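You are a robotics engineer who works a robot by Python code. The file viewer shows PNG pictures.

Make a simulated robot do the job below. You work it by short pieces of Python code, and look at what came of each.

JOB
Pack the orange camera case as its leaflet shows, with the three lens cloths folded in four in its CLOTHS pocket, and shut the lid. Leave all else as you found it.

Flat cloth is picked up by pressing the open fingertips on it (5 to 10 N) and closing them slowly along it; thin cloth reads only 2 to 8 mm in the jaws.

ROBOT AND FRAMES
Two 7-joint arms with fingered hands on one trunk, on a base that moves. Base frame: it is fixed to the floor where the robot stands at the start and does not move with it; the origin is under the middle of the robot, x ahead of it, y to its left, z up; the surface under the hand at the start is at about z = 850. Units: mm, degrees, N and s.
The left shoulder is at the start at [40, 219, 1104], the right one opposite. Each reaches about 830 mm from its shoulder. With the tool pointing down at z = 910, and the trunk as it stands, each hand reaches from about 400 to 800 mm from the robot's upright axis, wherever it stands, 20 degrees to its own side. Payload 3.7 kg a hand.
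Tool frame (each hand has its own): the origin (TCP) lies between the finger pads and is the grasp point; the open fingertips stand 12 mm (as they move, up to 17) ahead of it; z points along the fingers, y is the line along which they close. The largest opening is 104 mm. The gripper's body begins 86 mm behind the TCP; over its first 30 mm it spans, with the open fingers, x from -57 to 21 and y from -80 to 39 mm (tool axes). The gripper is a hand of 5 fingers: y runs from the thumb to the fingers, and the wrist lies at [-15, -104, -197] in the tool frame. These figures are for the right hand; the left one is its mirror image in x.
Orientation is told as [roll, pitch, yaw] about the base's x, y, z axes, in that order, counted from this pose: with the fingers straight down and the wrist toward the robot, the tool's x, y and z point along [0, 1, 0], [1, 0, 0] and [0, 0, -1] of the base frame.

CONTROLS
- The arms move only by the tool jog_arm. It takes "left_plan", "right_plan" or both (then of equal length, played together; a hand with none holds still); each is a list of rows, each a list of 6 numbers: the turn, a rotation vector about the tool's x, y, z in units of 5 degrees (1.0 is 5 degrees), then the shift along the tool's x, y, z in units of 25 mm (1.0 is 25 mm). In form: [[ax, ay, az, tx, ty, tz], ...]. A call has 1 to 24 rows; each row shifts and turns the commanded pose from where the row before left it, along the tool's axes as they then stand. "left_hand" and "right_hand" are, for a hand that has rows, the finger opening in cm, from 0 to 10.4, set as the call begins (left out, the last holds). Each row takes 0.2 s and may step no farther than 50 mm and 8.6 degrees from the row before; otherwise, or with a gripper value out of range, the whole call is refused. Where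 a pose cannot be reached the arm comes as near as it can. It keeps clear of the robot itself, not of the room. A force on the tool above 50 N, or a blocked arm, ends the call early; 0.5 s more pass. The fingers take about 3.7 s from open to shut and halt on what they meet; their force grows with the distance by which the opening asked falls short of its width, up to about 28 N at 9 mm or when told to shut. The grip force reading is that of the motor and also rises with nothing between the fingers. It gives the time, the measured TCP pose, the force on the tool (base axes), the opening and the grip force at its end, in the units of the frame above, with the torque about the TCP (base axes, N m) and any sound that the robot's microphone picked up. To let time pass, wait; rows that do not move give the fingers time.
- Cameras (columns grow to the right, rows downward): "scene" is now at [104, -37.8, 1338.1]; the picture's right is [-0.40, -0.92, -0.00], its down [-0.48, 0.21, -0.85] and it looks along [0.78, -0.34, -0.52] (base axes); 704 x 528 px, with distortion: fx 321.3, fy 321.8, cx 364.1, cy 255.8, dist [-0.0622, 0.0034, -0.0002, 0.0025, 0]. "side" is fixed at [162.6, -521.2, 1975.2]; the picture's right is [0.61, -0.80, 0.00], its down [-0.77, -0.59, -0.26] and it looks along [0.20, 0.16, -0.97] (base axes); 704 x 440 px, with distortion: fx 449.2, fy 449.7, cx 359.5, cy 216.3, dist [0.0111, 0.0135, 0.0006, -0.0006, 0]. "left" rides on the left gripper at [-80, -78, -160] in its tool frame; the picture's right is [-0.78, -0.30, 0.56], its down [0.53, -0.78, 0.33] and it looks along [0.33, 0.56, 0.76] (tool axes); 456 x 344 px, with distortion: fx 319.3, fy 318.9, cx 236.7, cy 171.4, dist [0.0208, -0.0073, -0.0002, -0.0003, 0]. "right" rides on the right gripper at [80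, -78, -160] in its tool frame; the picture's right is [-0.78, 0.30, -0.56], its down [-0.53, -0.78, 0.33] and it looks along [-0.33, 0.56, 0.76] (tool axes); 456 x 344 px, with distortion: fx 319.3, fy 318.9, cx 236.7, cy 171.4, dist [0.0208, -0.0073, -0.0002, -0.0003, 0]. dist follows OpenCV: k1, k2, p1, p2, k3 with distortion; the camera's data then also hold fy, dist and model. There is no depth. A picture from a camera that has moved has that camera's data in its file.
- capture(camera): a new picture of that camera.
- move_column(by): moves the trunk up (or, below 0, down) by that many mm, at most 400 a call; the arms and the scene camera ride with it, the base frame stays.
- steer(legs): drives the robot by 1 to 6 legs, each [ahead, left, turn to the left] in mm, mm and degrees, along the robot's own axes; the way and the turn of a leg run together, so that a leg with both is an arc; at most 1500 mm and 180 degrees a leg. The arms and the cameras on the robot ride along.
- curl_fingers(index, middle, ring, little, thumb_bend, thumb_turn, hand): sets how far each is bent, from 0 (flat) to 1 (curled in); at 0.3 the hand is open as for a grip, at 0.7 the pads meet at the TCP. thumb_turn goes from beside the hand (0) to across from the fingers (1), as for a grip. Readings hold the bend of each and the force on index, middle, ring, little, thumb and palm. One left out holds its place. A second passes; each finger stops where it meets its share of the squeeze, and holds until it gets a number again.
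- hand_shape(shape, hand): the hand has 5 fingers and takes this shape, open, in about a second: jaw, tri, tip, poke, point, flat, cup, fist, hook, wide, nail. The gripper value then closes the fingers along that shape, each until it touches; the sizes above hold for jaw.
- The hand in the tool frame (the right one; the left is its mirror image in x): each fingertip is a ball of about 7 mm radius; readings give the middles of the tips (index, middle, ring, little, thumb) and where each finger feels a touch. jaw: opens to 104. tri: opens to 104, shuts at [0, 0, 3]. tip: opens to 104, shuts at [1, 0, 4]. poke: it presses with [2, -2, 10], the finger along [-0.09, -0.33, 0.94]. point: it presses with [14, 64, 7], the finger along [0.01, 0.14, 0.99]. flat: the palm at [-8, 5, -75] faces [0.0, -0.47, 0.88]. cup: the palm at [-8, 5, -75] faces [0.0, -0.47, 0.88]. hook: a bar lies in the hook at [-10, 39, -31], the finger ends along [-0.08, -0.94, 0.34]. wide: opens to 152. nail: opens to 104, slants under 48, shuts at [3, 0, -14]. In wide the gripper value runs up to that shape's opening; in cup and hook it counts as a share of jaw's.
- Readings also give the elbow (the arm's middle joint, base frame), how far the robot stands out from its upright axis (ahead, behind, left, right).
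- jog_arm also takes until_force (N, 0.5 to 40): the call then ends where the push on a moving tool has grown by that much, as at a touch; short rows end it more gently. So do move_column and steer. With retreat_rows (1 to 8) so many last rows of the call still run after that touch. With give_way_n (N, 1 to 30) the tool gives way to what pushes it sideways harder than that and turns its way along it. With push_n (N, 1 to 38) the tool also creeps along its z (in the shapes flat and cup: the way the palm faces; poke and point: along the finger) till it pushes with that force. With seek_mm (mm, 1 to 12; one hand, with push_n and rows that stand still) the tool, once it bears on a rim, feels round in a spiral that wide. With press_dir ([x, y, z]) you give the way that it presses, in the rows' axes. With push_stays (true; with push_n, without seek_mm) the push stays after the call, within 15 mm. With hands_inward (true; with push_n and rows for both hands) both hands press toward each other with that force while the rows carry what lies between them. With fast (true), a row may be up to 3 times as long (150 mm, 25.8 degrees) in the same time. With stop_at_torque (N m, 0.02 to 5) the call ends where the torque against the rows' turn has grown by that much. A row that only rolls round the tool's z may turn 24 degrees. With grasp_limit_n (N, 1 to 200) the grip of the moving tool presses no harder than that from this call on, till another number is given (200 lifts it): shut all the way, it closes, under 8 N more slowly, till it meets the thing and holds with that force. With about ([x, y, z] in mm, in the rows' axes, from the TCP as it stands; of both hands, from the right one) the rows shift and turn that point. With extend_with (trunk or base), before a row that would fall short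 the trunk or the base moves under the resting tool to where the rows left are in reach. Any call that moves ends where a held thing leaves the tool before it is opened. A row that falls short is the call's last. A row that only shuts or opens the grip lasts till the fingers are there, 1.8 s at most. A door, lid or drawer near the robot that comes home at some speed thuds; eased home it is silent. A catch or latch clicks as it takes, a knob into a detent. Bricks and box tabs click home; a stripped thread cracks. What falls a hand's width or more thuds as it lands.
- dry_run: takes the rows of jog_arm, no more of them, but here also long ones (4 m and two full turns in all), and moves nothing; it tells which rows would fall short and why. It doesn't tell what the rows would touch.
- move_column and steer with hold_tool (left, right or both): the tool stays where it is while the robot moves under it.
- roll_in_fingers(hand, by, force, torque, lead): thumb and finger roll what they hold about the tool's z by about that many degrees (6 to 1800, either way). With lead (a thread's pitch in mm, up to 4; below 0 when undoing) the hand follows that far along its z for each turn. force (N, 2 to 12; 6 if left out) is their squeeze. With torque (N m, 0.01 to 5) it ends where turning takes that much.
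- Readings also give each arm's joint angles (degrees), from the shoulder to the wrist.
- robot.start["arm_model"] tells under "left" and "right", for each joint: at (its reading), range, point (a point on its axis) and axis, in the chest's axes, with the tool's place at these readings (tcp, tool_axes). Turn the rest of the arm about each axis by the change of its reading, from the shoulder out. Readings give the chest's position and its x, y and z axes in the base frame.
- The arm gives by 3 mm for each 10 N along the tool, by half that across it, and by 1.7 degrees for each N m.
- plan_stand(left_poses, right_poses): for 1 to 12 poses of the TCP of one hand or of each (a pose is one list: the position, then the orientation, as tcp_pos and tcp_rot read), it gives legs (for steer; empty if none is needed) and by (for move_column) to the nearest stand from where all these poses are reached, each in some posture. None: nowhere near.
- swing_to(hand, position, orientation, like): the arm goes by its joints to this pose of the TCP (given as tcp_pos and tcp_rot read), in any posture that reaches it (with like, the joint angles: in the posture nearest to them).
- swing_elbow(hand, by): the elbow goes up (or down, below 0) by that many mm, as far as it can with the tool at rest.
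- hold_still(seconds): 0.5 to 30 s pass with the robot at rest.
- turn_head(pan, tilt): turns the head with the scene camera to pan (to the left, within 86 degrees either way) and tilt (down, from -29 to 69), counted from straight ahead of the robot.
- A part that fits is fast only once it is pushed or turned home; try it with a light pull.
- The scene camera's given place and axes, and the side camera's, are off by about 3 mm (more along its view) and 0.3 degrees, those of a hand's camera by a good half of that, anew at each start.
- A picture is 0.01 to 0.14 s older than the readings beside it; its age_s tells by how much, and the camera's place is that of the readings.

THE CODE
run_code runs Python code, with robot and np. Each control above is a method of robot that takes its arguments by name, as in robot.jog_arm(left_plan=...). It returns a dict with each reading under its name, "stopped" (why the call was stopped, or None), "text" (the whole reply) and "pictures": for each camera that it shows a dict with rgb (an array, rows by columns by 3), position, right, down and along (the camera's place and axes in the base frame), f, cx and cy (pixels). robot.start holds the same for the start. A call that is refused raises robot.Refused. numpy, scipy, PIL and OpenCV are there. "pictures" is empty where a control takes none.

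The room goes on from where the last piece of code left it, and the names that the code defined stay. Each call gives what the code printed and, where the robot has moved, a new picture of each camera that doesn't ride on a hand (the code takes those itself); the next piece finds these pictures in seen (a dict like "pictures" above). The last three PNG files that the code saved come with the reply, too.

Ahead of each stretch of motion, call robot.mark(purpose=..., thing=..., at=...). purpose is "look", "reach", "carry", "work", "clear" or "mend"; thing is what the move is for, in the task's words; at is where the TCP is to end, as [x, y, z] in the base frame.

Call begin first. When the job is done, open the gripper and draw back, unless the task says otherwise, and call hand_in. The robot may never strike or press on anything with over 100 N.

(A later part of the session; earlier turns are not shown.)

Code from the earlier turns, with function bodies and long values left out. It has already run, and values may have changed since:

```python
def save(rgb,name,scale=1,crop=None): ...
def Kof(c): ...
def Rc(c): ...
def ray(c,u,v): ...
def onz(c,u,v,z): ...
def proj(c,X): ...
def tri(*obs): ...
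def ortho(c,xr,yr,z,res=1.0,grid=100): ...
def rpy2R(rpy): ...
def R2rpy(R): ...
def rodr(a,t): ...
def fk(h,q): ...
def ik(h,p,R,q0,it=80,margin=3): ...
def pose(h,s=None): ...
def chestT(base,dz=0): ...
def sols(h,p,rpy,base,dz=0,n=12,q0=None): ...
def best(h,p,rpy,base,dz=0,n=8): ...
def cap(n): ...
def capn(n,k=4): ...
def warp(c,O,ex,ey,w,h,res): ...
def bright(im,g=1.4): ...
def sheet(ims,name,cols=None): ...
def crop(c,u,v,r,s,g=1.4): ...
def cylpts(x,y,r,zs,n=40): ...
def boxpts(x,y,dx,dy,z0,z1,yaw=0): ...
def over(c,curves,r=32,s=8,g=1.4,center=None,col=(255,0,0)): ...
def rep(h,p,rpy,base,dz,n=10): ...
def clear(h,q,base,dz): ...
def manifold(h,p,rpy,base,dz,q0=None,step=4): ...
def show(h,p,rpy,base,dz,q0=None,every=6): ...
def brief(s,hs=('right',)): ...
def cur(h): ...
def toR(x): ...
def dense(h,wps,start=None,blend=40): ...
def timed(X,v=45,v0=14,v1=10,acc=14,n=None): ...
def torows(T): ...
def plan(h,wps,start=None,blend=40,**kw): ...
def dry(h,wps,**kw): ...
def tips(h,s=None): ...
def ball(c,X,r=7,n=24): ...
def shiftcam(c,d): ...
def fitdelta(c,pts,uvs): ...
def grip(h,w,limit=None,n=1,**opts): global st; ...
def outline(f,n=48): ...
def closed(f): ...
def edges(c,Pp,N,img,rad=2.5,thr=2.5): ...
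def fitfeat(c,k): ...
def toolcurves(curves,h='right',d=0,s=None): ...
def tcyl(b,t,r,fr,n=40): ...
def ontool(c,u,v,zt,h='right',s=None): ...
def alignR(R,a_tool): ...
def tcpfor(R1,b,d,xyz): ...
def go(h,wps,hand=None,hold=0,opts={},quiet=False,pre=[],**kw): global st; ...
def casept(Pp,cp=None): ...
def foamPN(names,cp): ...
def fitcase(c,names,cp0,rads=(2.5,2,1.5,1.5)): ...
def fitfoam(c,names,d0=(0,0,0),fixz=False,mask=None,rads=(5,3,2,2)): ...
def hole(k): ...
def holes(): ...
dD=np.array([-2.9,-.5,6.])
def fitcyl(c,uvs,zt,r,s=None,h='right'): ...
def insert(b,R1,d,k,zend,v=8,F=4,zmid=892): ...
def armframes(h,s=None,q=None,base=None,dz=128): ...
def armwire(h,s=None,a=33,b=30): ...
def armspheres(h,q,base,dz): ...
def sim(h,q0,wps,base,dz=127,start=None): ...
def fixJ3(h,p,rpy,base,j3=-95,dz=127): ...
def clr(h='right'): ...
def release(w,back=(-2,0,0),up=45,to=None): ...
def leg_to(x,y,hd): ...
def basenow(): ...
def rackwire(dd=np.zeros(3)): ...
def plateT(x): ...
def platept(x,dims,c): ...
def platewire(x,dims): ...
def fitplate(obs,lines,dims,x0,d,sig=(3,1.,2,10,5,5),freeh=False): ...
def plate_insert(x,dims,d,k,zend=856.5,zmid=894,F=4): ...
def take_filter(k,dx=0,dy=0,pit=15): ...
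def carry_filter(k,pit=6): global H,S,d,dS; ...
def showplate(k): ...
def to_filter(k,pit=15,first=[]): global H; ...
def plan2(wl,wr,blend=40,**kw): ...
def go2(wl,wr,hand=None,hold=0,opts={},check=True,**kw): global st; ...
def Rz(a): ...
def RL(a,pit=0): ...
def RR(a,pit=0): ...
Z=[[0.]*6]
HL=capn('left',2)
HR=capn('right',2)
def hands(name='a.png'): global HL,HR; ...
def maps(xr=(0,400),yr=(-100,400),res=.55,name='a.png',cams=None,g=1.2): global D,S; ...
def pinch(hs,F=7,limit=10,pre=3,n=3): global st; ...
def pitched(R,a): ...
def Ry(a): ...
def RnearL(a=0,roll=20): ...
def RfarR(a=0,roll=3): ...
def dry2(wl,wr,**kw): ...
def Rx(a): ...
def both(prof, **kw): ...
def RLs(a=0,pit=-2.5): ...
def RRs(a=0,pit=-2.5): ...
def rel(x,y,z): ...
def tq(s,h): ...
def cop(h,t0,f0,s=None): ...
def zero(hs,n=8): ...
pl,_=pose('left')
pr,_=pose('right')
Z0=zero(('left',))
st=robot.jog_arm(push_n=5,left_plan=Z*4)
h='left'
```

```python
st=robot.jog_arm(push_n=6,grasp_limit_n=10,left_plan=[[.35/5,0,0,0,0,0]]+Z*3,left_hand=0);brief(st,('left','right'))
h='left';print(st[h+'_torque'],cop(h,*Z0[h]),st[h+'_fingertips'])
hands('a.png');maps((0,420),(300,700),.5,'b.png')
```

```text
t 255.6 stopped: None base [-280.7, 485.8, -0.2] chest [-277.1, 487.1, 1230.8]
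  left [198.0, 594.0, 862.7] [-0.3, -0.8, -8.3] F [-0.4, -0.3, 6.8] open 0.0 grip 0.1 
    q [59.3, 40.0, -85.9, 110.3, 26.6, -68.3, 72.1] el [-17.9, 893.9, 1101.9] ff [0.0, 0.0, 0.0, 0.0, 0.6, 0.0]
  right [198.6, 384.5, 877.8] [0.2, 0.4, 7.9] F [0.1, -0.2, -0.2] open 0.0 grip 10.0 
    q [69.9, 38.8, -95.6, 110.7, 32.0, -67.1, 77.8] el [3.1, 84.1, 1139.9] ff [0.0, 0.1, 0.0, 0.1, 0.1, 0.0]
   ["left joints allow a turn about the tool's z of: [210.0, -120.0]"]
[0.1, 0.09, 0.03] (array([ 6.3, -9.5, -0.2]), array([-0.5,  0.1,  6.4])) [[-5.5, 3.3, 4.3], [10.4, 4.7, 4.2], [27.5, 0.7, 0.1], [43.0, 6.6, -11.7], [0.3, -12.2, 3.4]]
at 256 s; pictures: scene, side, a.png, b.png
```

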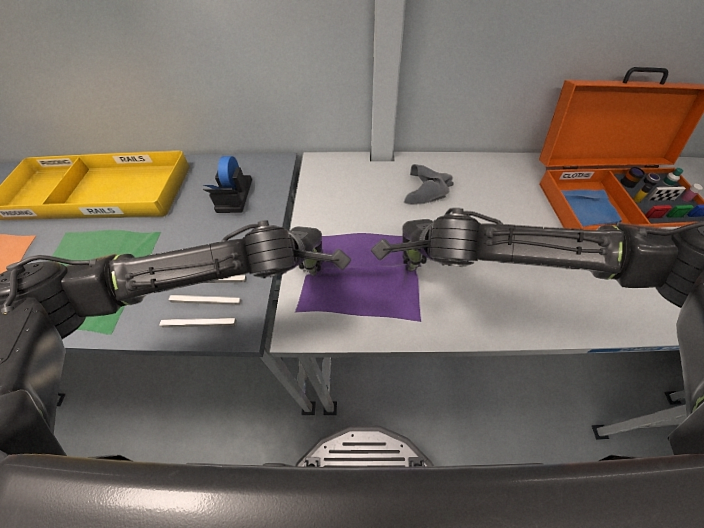

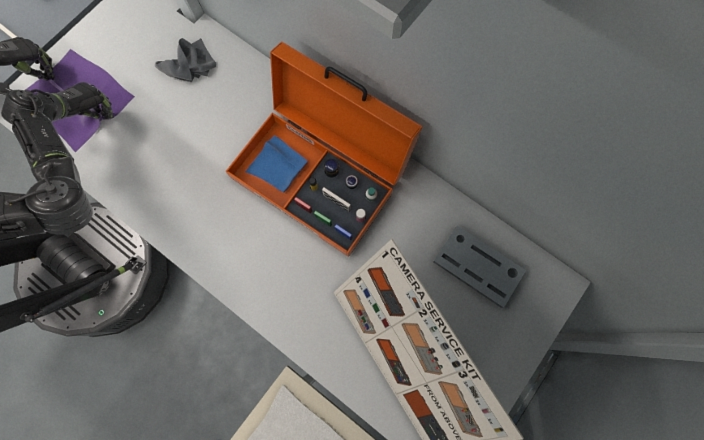

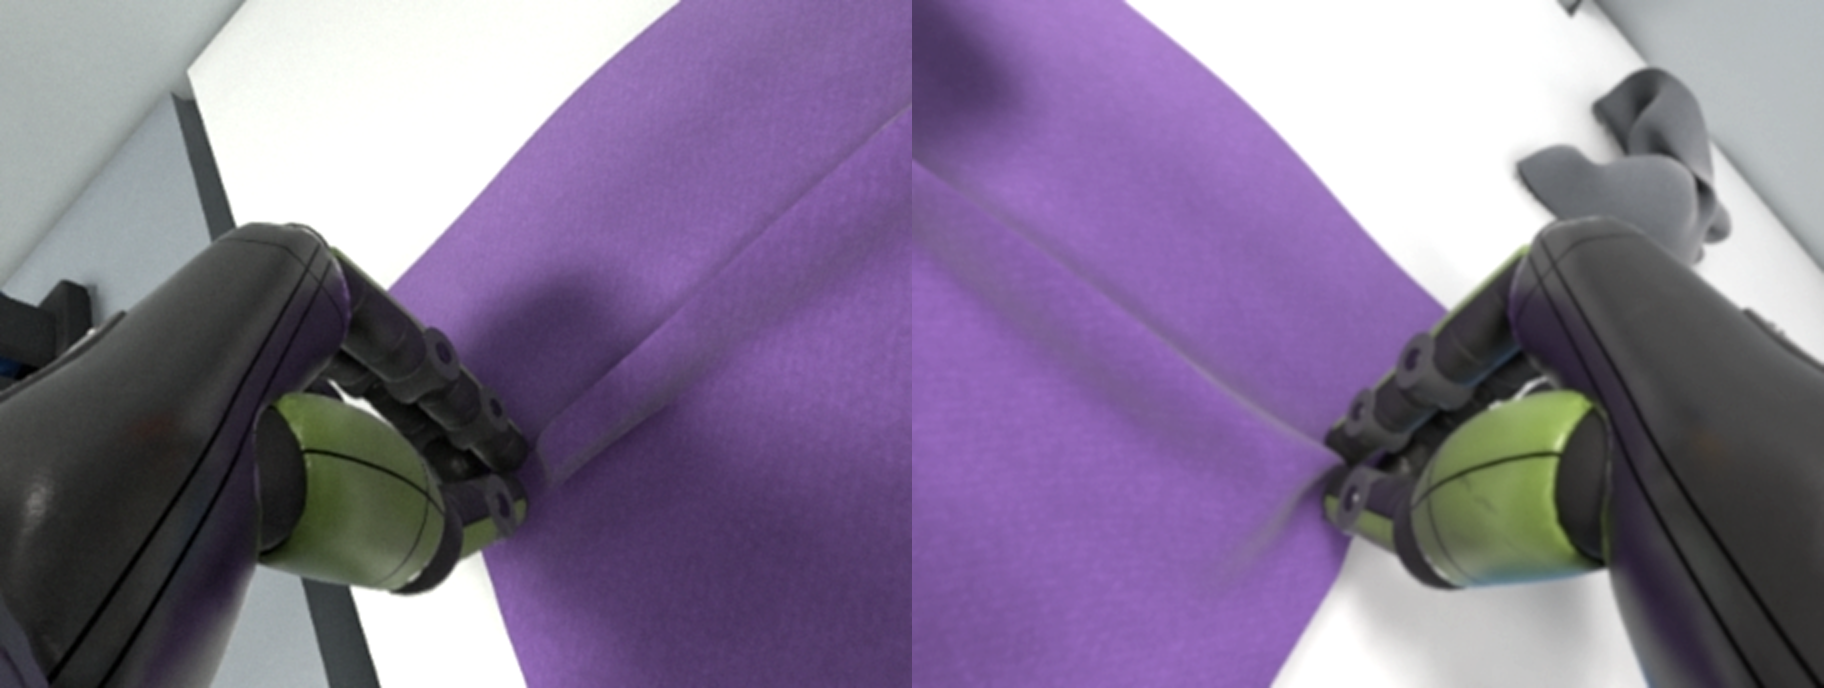

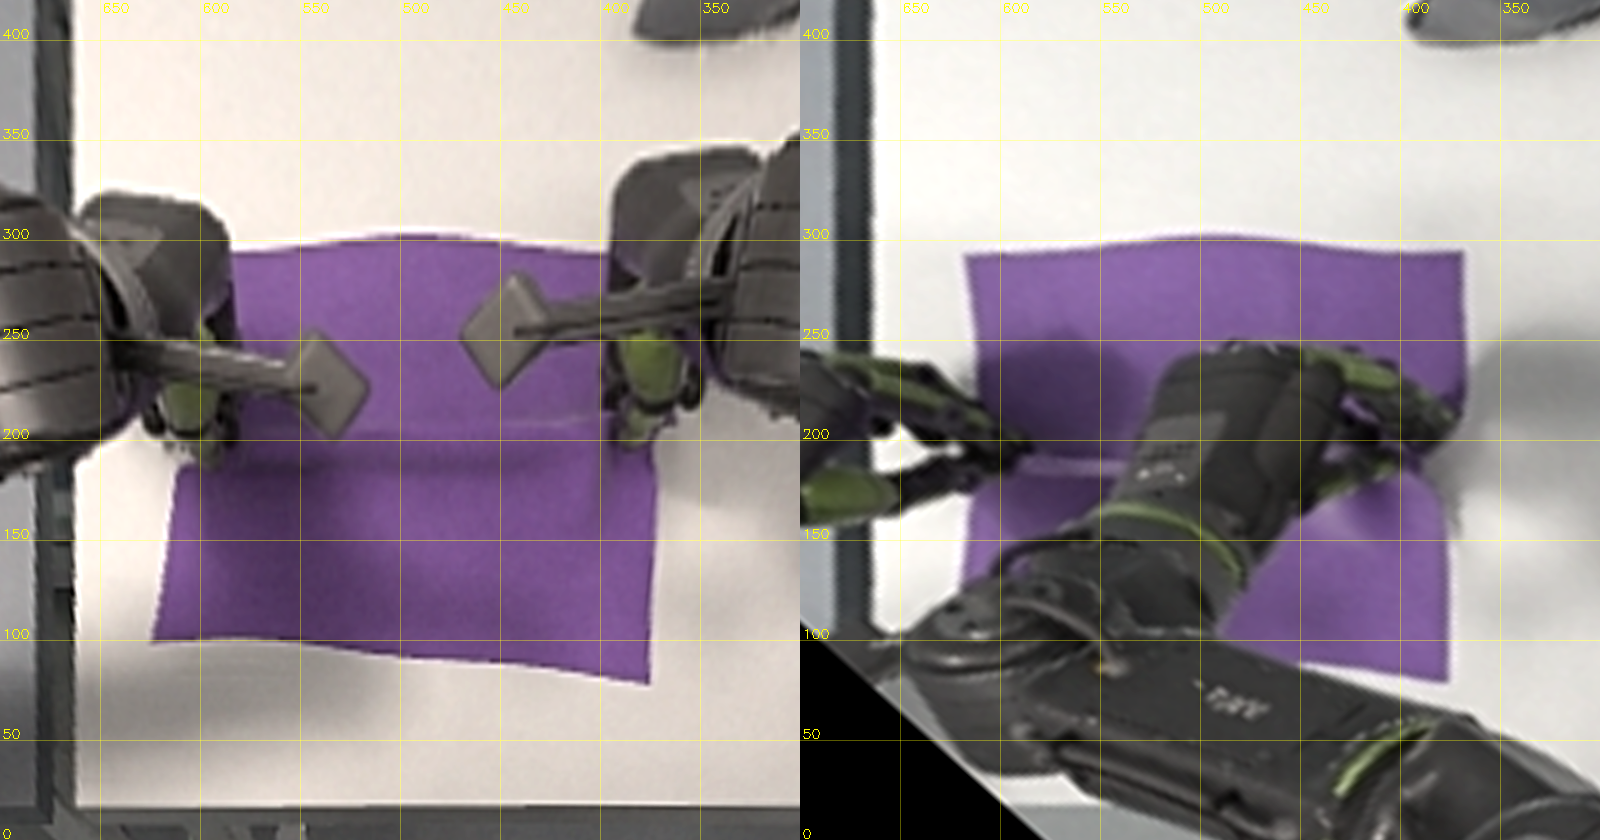

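```python
st=robot.hold_still(seconds=.5);print(st['left_grasp_force'],st['left_fingertips'],st['left_opening'])
pl,_=pose('left');pr,_=pose('right')
robot.mark(purpose='work',thing='purple lens cloth (first fold)',at=[180,594,1000])
go2([((pl[0],pl[1],895),None),((pl[0]-18,pl[1],1000),None)],[((pr[0],pr[1],897),None),((pr[0]-18,pr[1],1000),None)],v=20,v0=4,acc=4)
print(st['left_fingertips'],st['right_fingertips'])
hands('a.png');S=capn('scene',3);D=capn('side',3)
sheet([crop(S,362,260,90,5),crop(D,80,90,90,5)],'b.png')
```

```text
9.6 [[-6.6, 1.4, 4.1], [11.1, -0.5, 4.3], [28.2, 0.1, -0.7], [42.8, 0.7, -11.3], [0.4, -3.8, 2.8]] 0.0
t 259.0 stopped: None base [-280.7, 485.8, -0.2] chest [-276.7, 487.1, 1230.8]
  left [180.3, 595.3, 997.5] [0.2, -0.6, -8.1] F [0.3, -0.2, 0.3] open 0.0 grip 2.7 
    q [72.2, 42.5, -77.2, 123.2, 43.9, -84.6, 69.8] el [-1.9, 906.1, 1160.1] ff [0.0, 0.0, 0.0, 0.1, 0.0, 0.1]
  right [180.6, 384.7, 999.9] [0.3, 0.3, 7.9] F [0.1, -0.3, 0.3] open 0.0 grip 10.0 
    q [81.9, 42.0, -87.4, 122.1, 48.2, -79.7, 75.0] el [5.9, 70.0, 1197.1] ff [0.0, 0.1, 0.0, 0.1, 0.0, 0.0]
   ["left joints allow a turn about the tool's z of: [220.0, -110.0]", "right joints allow a turn about the tool's z of: [110.0, -220.0]"]
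   err [array([ 0.1,  0.9, -2.5]), array([ 0.1,  0. , -0.1])] 10 rows
[[-6.7, 5.3, 3.8], [10.9, 3.1, 3.9], [27.7, 3.9, 0.7], [42.1, 5.0, -12.0], [0.8, -3.9, 1.6]] [[7.2, 2.7, 4.9], [-11.6, 4.1, 4.9], [-28.4, 0.4, 0.5], [-42.0, 1.4, -11.3], [1.1, -10.7, 3.6]]
at 260 s; pictures: scene, side, a.png, b.png
```

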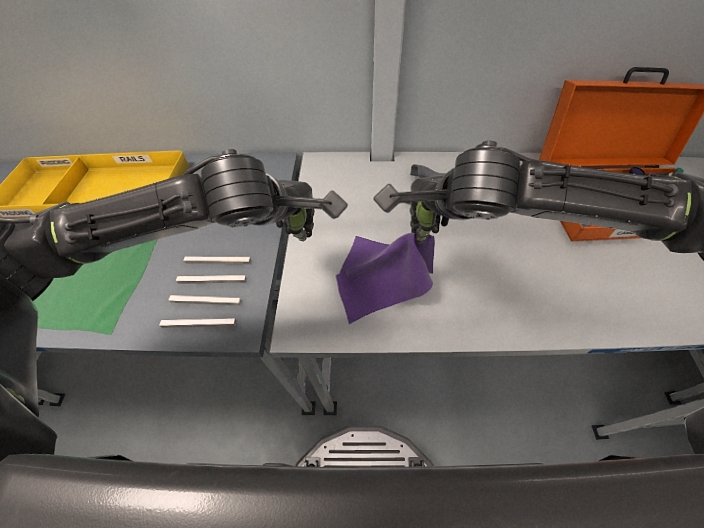

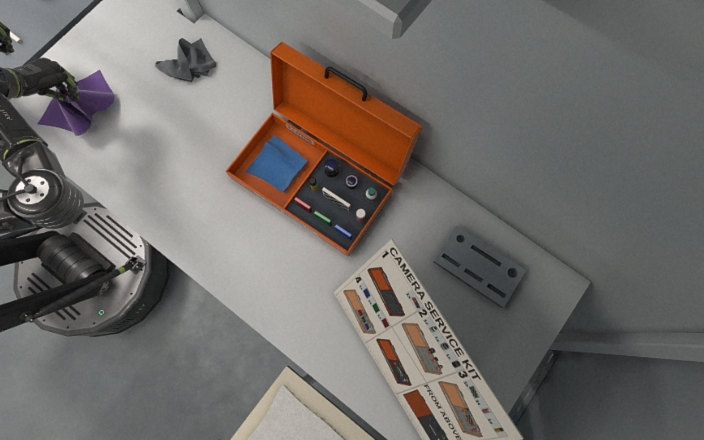

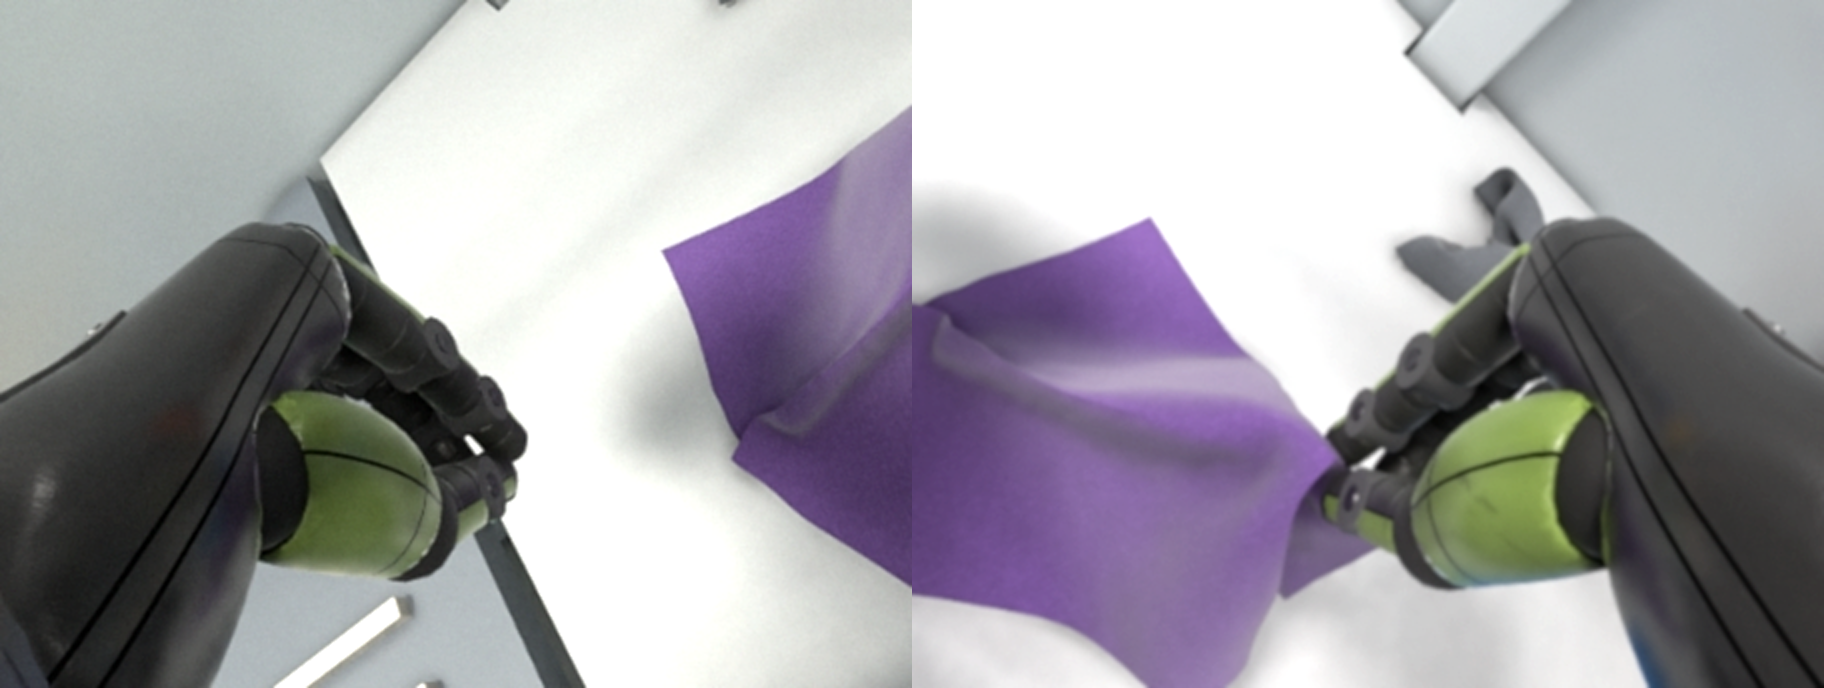

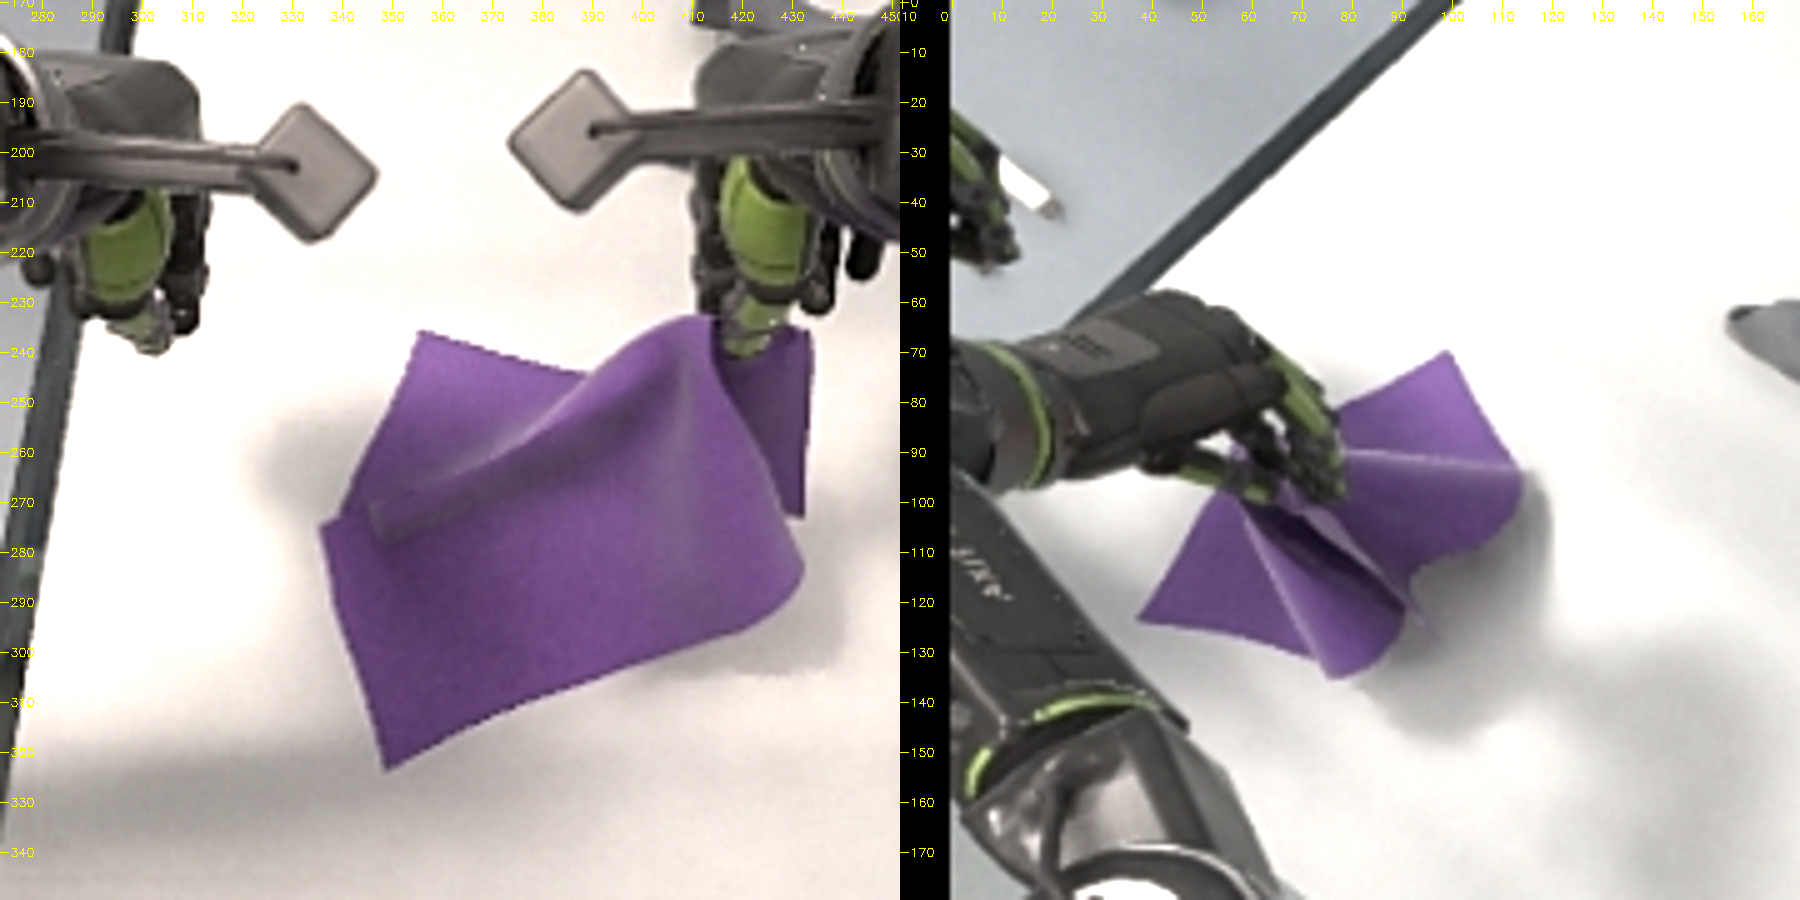

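```python
print('far L',tri((S,355.5,235.5),(HL,332,125),(HR,119,109)))
print('near L',tri((S,348.5,323.5),(shiftcam(D,dD),37,123.5)),onz(S,348.5,323.5,851))
print('pleat corner',tri((S,335.5,274),(HL,366.5,229)))
print('pleat blob',tri((S,345.5,270),(HL,380,207),(HR,15,157)),tri((S,347,277.5),(HL,400,218),(HR,12,178)))
print('near R',tri((S,432,272.5),(shiftcam(D,dD),97,127)))
sheet([bright(ortho(c,(60,320),(400,600),852,.3,20),1.2) for c in (HL,S,HR)],'a.png')
```

```text
far L (array([308.4, 505.2, 830.7]), [2.4, 1.5, 3.5])
near L (array([ 74.9, 516.4, 851.1]), [0.4, 0.4]) [ 74.5 516.2 851. ]
pleat corner (array([179.9, 546.7, 864.3]), [1.3, 1.3])
pleat blob (array([184.8, 525. , 870.1]), [1.3, 2.5, 2.9]) (array([173. , 519.4, 857.6]), [2.8, 1.4, 4.0])
near R (array([165.2, 349.6, 891.9]), [0.1, 0.1])
at 260 s; pictures: none, as the robot has not moved
```

```python
sheet([bright(ortho(c,(60,320),(400,600),853,.35,20),1.2) for c in (HL,S,HR)],'d.png')
import os;print(os.getcwd())
```

```text
/workdir/runs/start0
at 260 s; pictures: d.png
```

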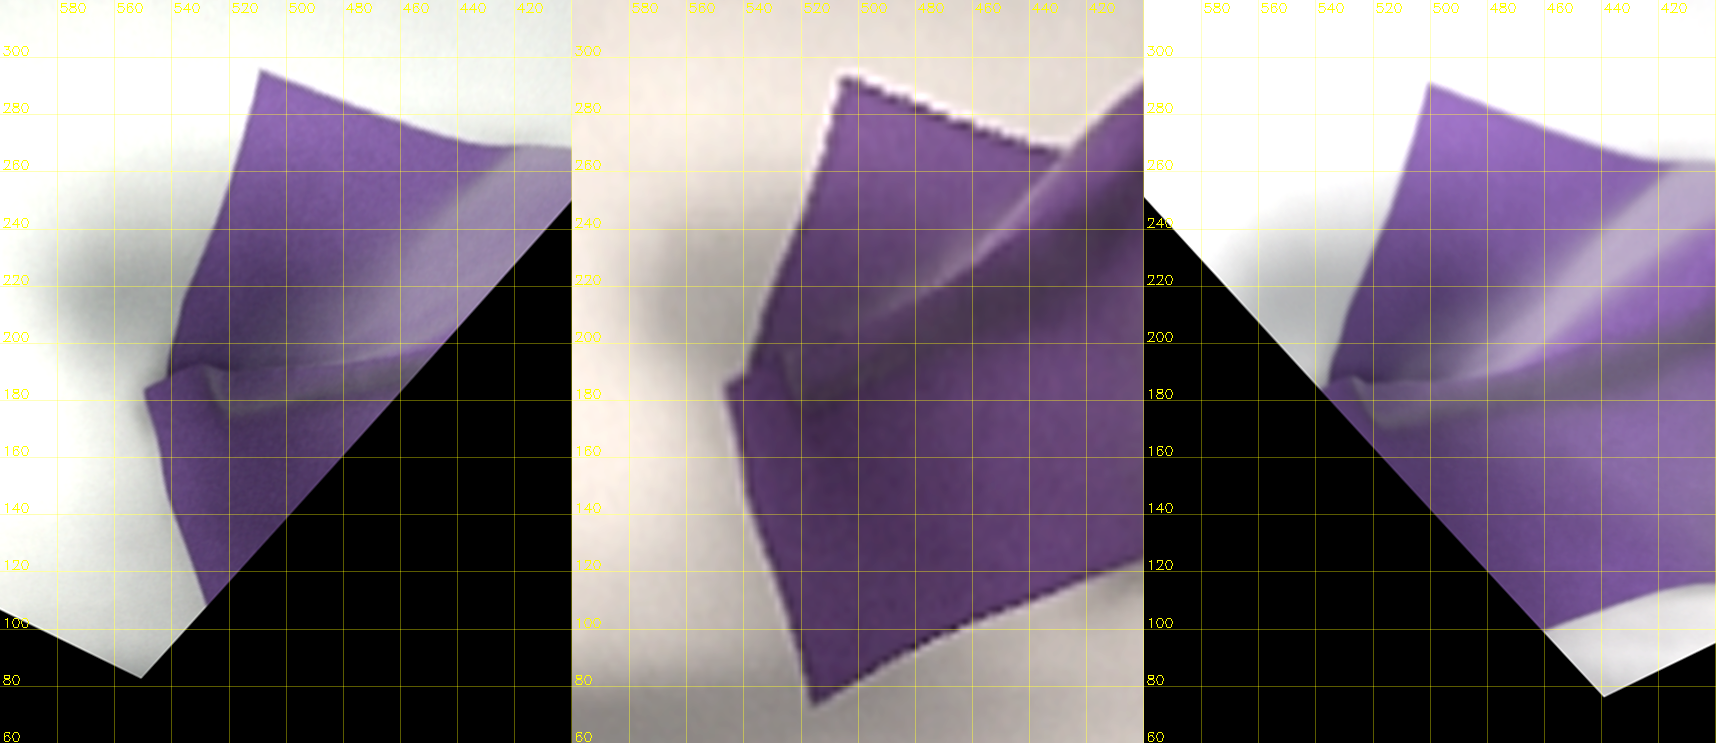

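```python
robot.mark(purpose='mend',thing='purple lens cloth (left pinch slipped)',at=[187,518,862])
w=[((185,530,930),RLs(0,-.7)),((187.5,517,895),RLs(0,-.7)),((187.5,517,866),RLs(0,-.7))]
dry('left',w)
go('left',w,hand=4.4,v=22,v1=5,blend=20)
Z0=zero(('left',))
st=robot.jog_arm(push_n=6,left_plan=Z*5);h='left';print(st[h+'_tcp_pos'],st[h+'_tcp_rot'],st[h+'_torque'],cop(h,*Z0[h]),st[h+'_fingertips'],st['left_opening'])
hands('a.png')
```

```text
6 rows: every row is in reach
left fingertips at the last pose, as now bent (base frame): [[191.0, 508.0, 862.0], [191.0, 526.0, 862.0], [195.0, 543.0, 866.0], [198.0, 557.0, 878.0], [183.0, 518.0, 864.0]]
t 262.5 stopped: None base [-280.7, 485.8, -0.2] chest [-276.4, 486.6, 1231.0]
  left [186.8, 516.4, 866.2] [-0.2, -0.5, -8.2] F [-0.1, -0.1, 0.3] open 43.2 grip 0.0 
    q [60.7, 27.1, -87.9, 107.1, 25.0, -76.6, 77.7] el [14.9, 832.0, 1089.0] ff [0.0, 0.0, 0.0, 0.0, 0.0, 0.1]
   ["left joints allow a turn about the tool's z of: [210.0, -60.0]"]
   err [-0.7 -0.6  0.2] 8 rows
[187.8, 515.8, 862.0] [-0.2, -0.5, -8.3] [0.09, 0.1, 0.05] (array([ 10.3, -19.2,  -0.2]), array([-0.6, -0.6,  5.9])) [[-6.1, 29.1, 4.8], [10.9, 28.6, 4.0], [27.8, 29.0, -0.2], [43.7, 31.8, -12.3], [0.6, -30.3, 2.5]] 44.0
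at 264 s; pictures: scene, side, a.png
```

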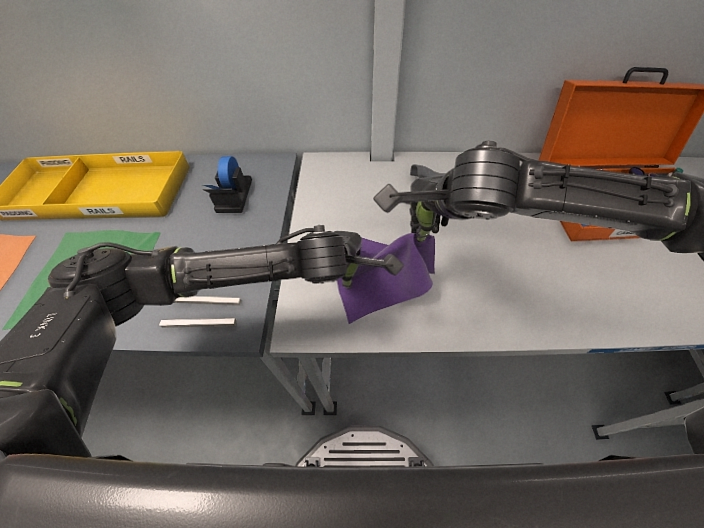

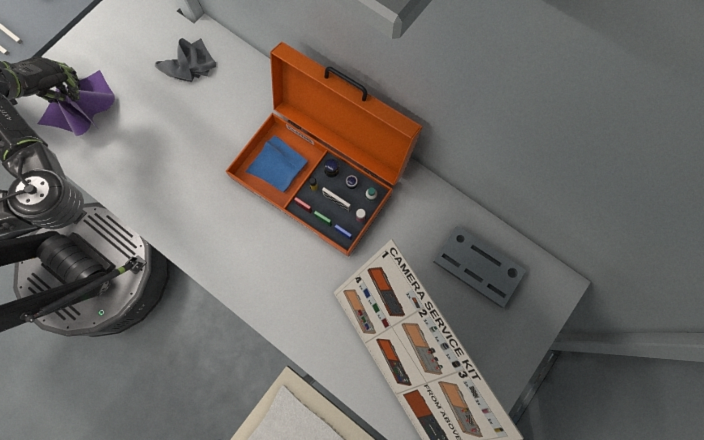

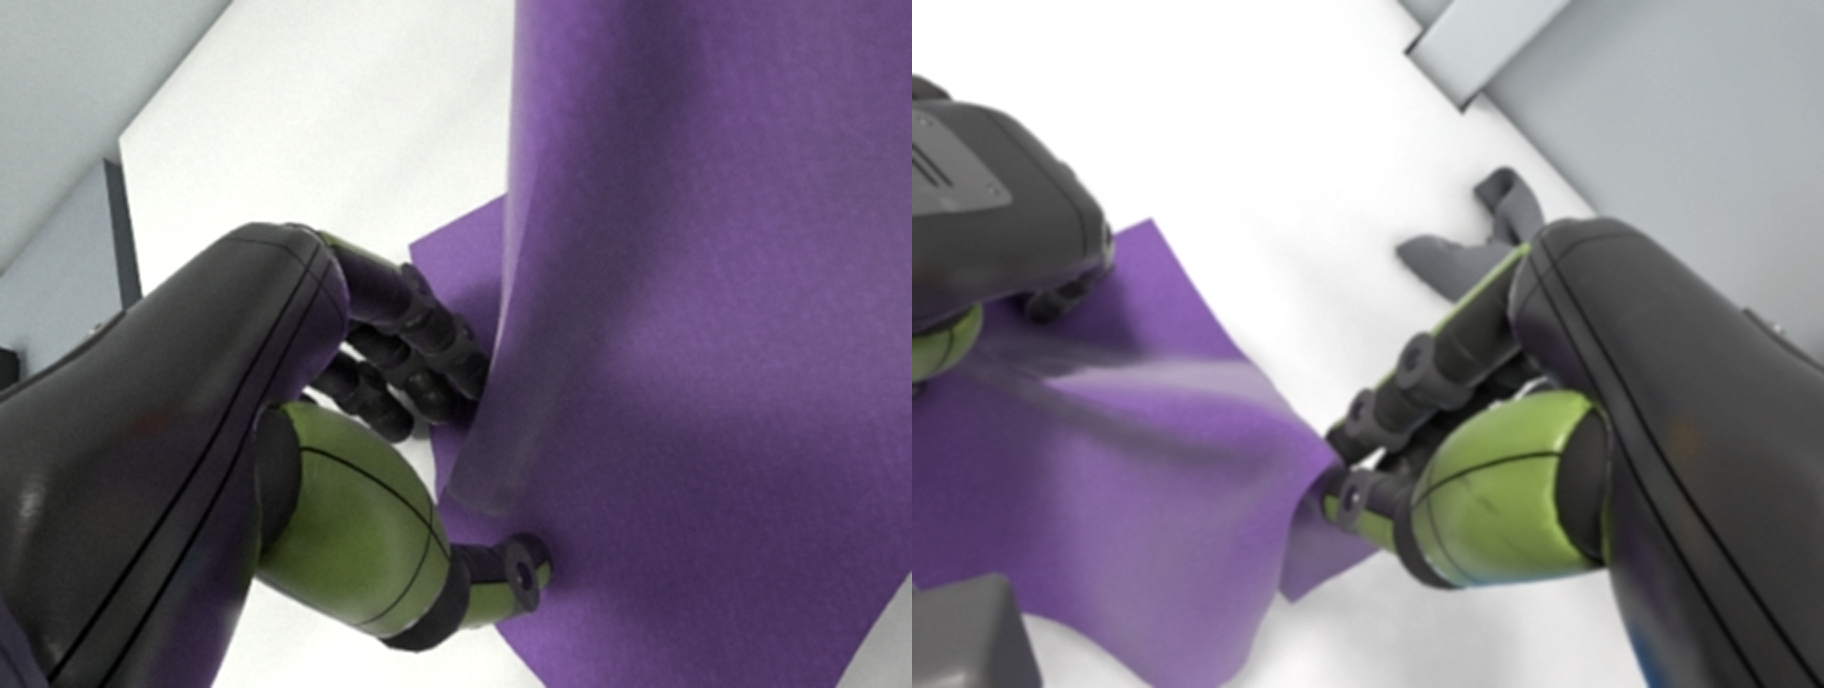

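```python
st=robot.jog_arm(push_n=6,grasp_limit_n=6,left_plan=Z*3,left_hand=0);brief(st,('left','right'))
h='left';print(st[h+'_torque'],cop(h,*Z0[h]),st[h+'_fingertips'])
if st['left_grasp_force']<4:
    st=robot.hold_still(seconds=.8);print(st['left_grasp_force'],st['left_fingertips'],st['left_opening'])
hands('a.png')
```

```text
t 266.8 stopped: None base [-280.7, 485.8, -0.2] chest [-277.1, 486.4, 1231.1]
  left [187.3, 515.4, 862.1] [-0.2, -0.5, -8.3] F [-0.9, -0.5, 4.5] open 0.0 grip 6.1 
    q [60.2, 26.9, -87.9, 106.3, 24.7, -76.0, 77.6] el [15.0, 831.2, 1086.9] ff [0.0, 0.1, 0.1, 0.1, 1.1, 0.0]
  right [180.7, 384.3, 999.6] [0.3, 0.3, 7.9] F [0.2, -0.2, 0.3] open 0.0 grip 10.0 
    q [81.9, 42.0, -87.4, 122.0, 48.1, -79.6, 74.9] el [6.1, 70.1, 1196.9] ff [0.0, 0.0, 0.0, 0.0, 0.0, 0.0]
   ["left joints allow a turn about the tool's z of: [60.0, -60.0]"]
[0.07, 0.09, 0.04] (array([  9.7, -23.4,  -0.2]), array([-0.8, -0.4,  4.2])) [[-6.3, 3.5, 3.5], [10.4, 2.7, 4.2], [27.2, 0.3, 0.6], [42.7, 1.6, -12.2], [-0.6, -10.6, 3.4]]
at 267 s; pictures: scene, side, a.png
```

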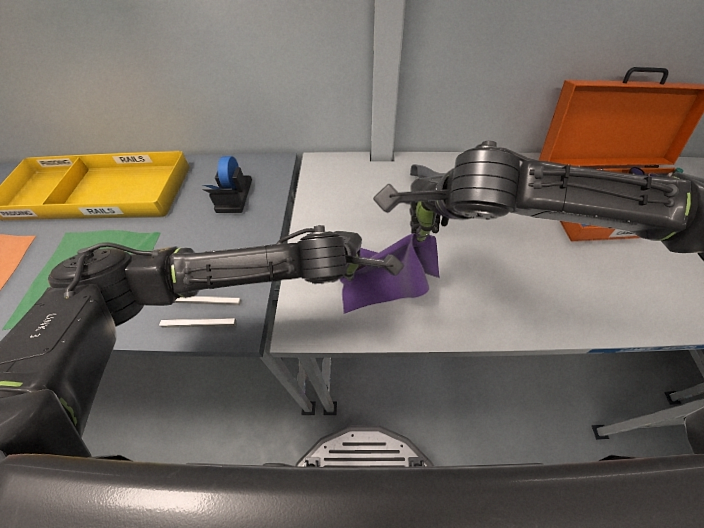

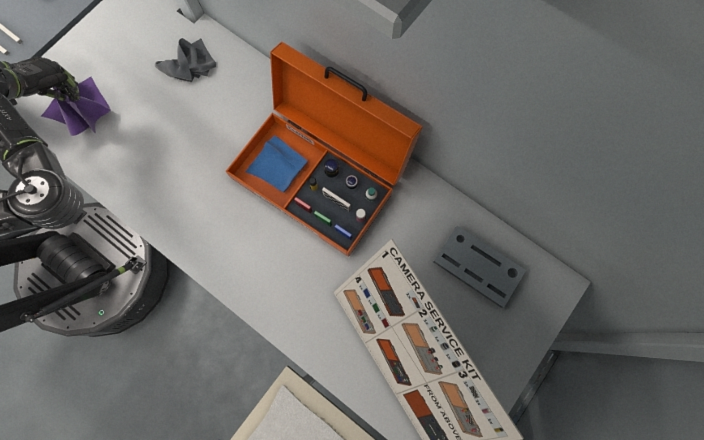

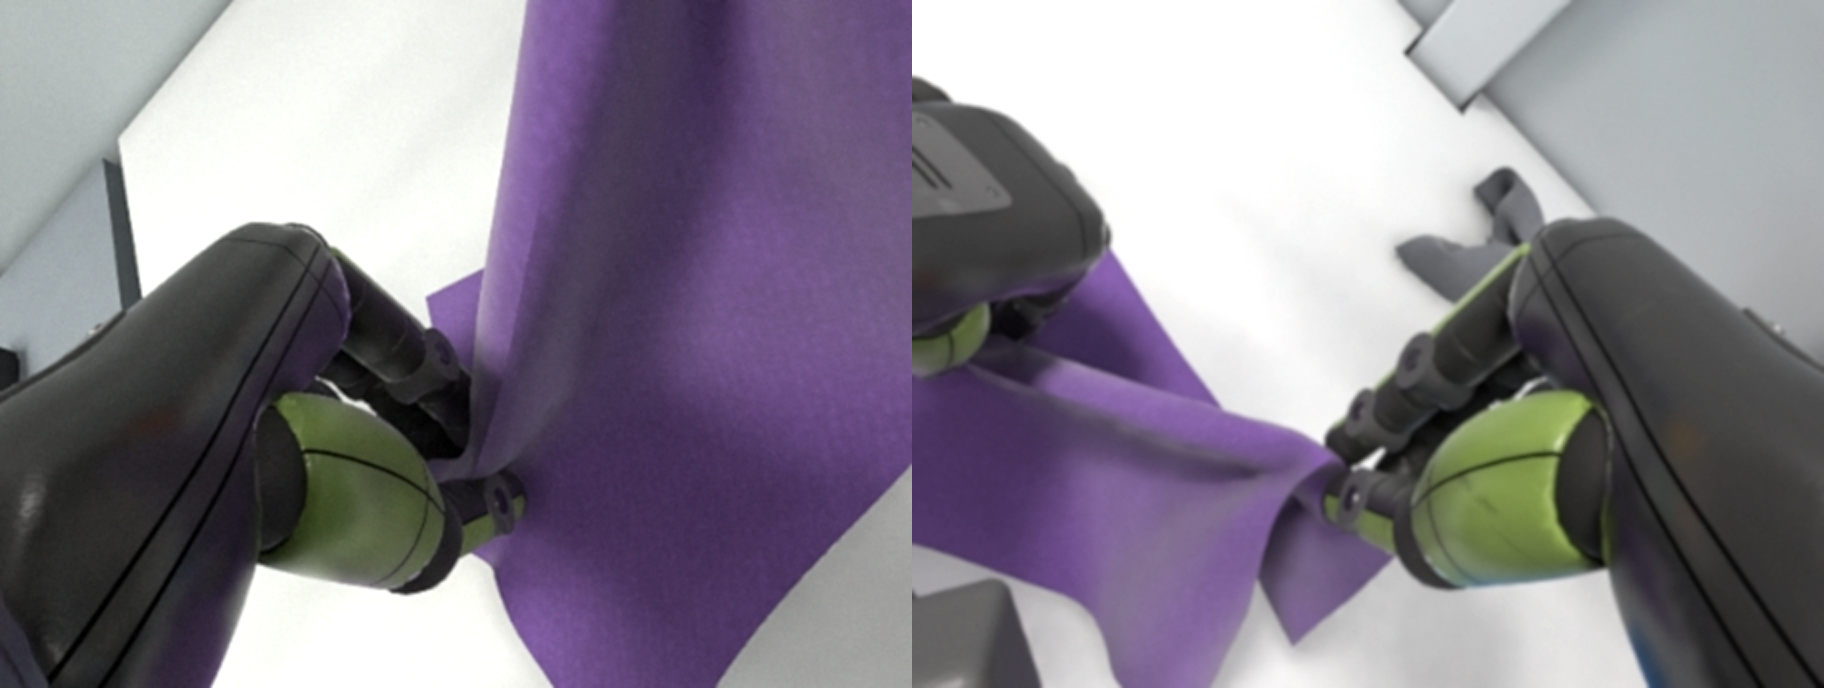

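```python
robot.mark(purpose='work',thing='purple lens cloth (first fold)',at=[181,588,1000])
go('left',[((186,535,885),None),((184,570,935),None),((181,587,1002),None)],v=16,v0=4,acc=4)
print(st['left_fingertips'],st['right_fingertips'])
hands('a.png');S=capn('scene',3);D=capn('side',3)
sheet([crop(S,362,260,90,5),crop(D,80,90,90,5)],'b.png')
```

```text
t 269.9 stopped: None base [-280.7, 485.8, -0.2] chest [-276.6, 487.0, 1231.8]
  left [180.6, 587.9, 999.3] [-0.3, -0.4, -8.2] F [-0.2, -1.4, -0.1] open 0.0 grip 6.2 
    q [72.3, 41.3, -77.1, 122.7, 44.1, -84.9, 70.3] el [2.2, 900.0, 1160.0] ff [0.0, 0.0, 0.0, 0.0, 0.0, 0.1]
   ["left joints allow a turn about the tool's z of: [220.0, -110.0]"]
   err [-0.4  0.9 -2.7] 12 rows
[[-4.8, 4.1, 5.4], [11.0, 1.5, 3.4], [27.2, 0.3, 0.6], [42.7, 1.6, -12.2], [0.1, -9.2, 3.9]] [[7.2, 2.7, 4.9], [-11.6, 4.1, 4.9], [-28.4, 0.4, 0.5], [-42.0, 1.4, -11.3], [1.1, -10.7, 3.6]]
at 270 s; pictures: scene, side, a.png, b.png
```

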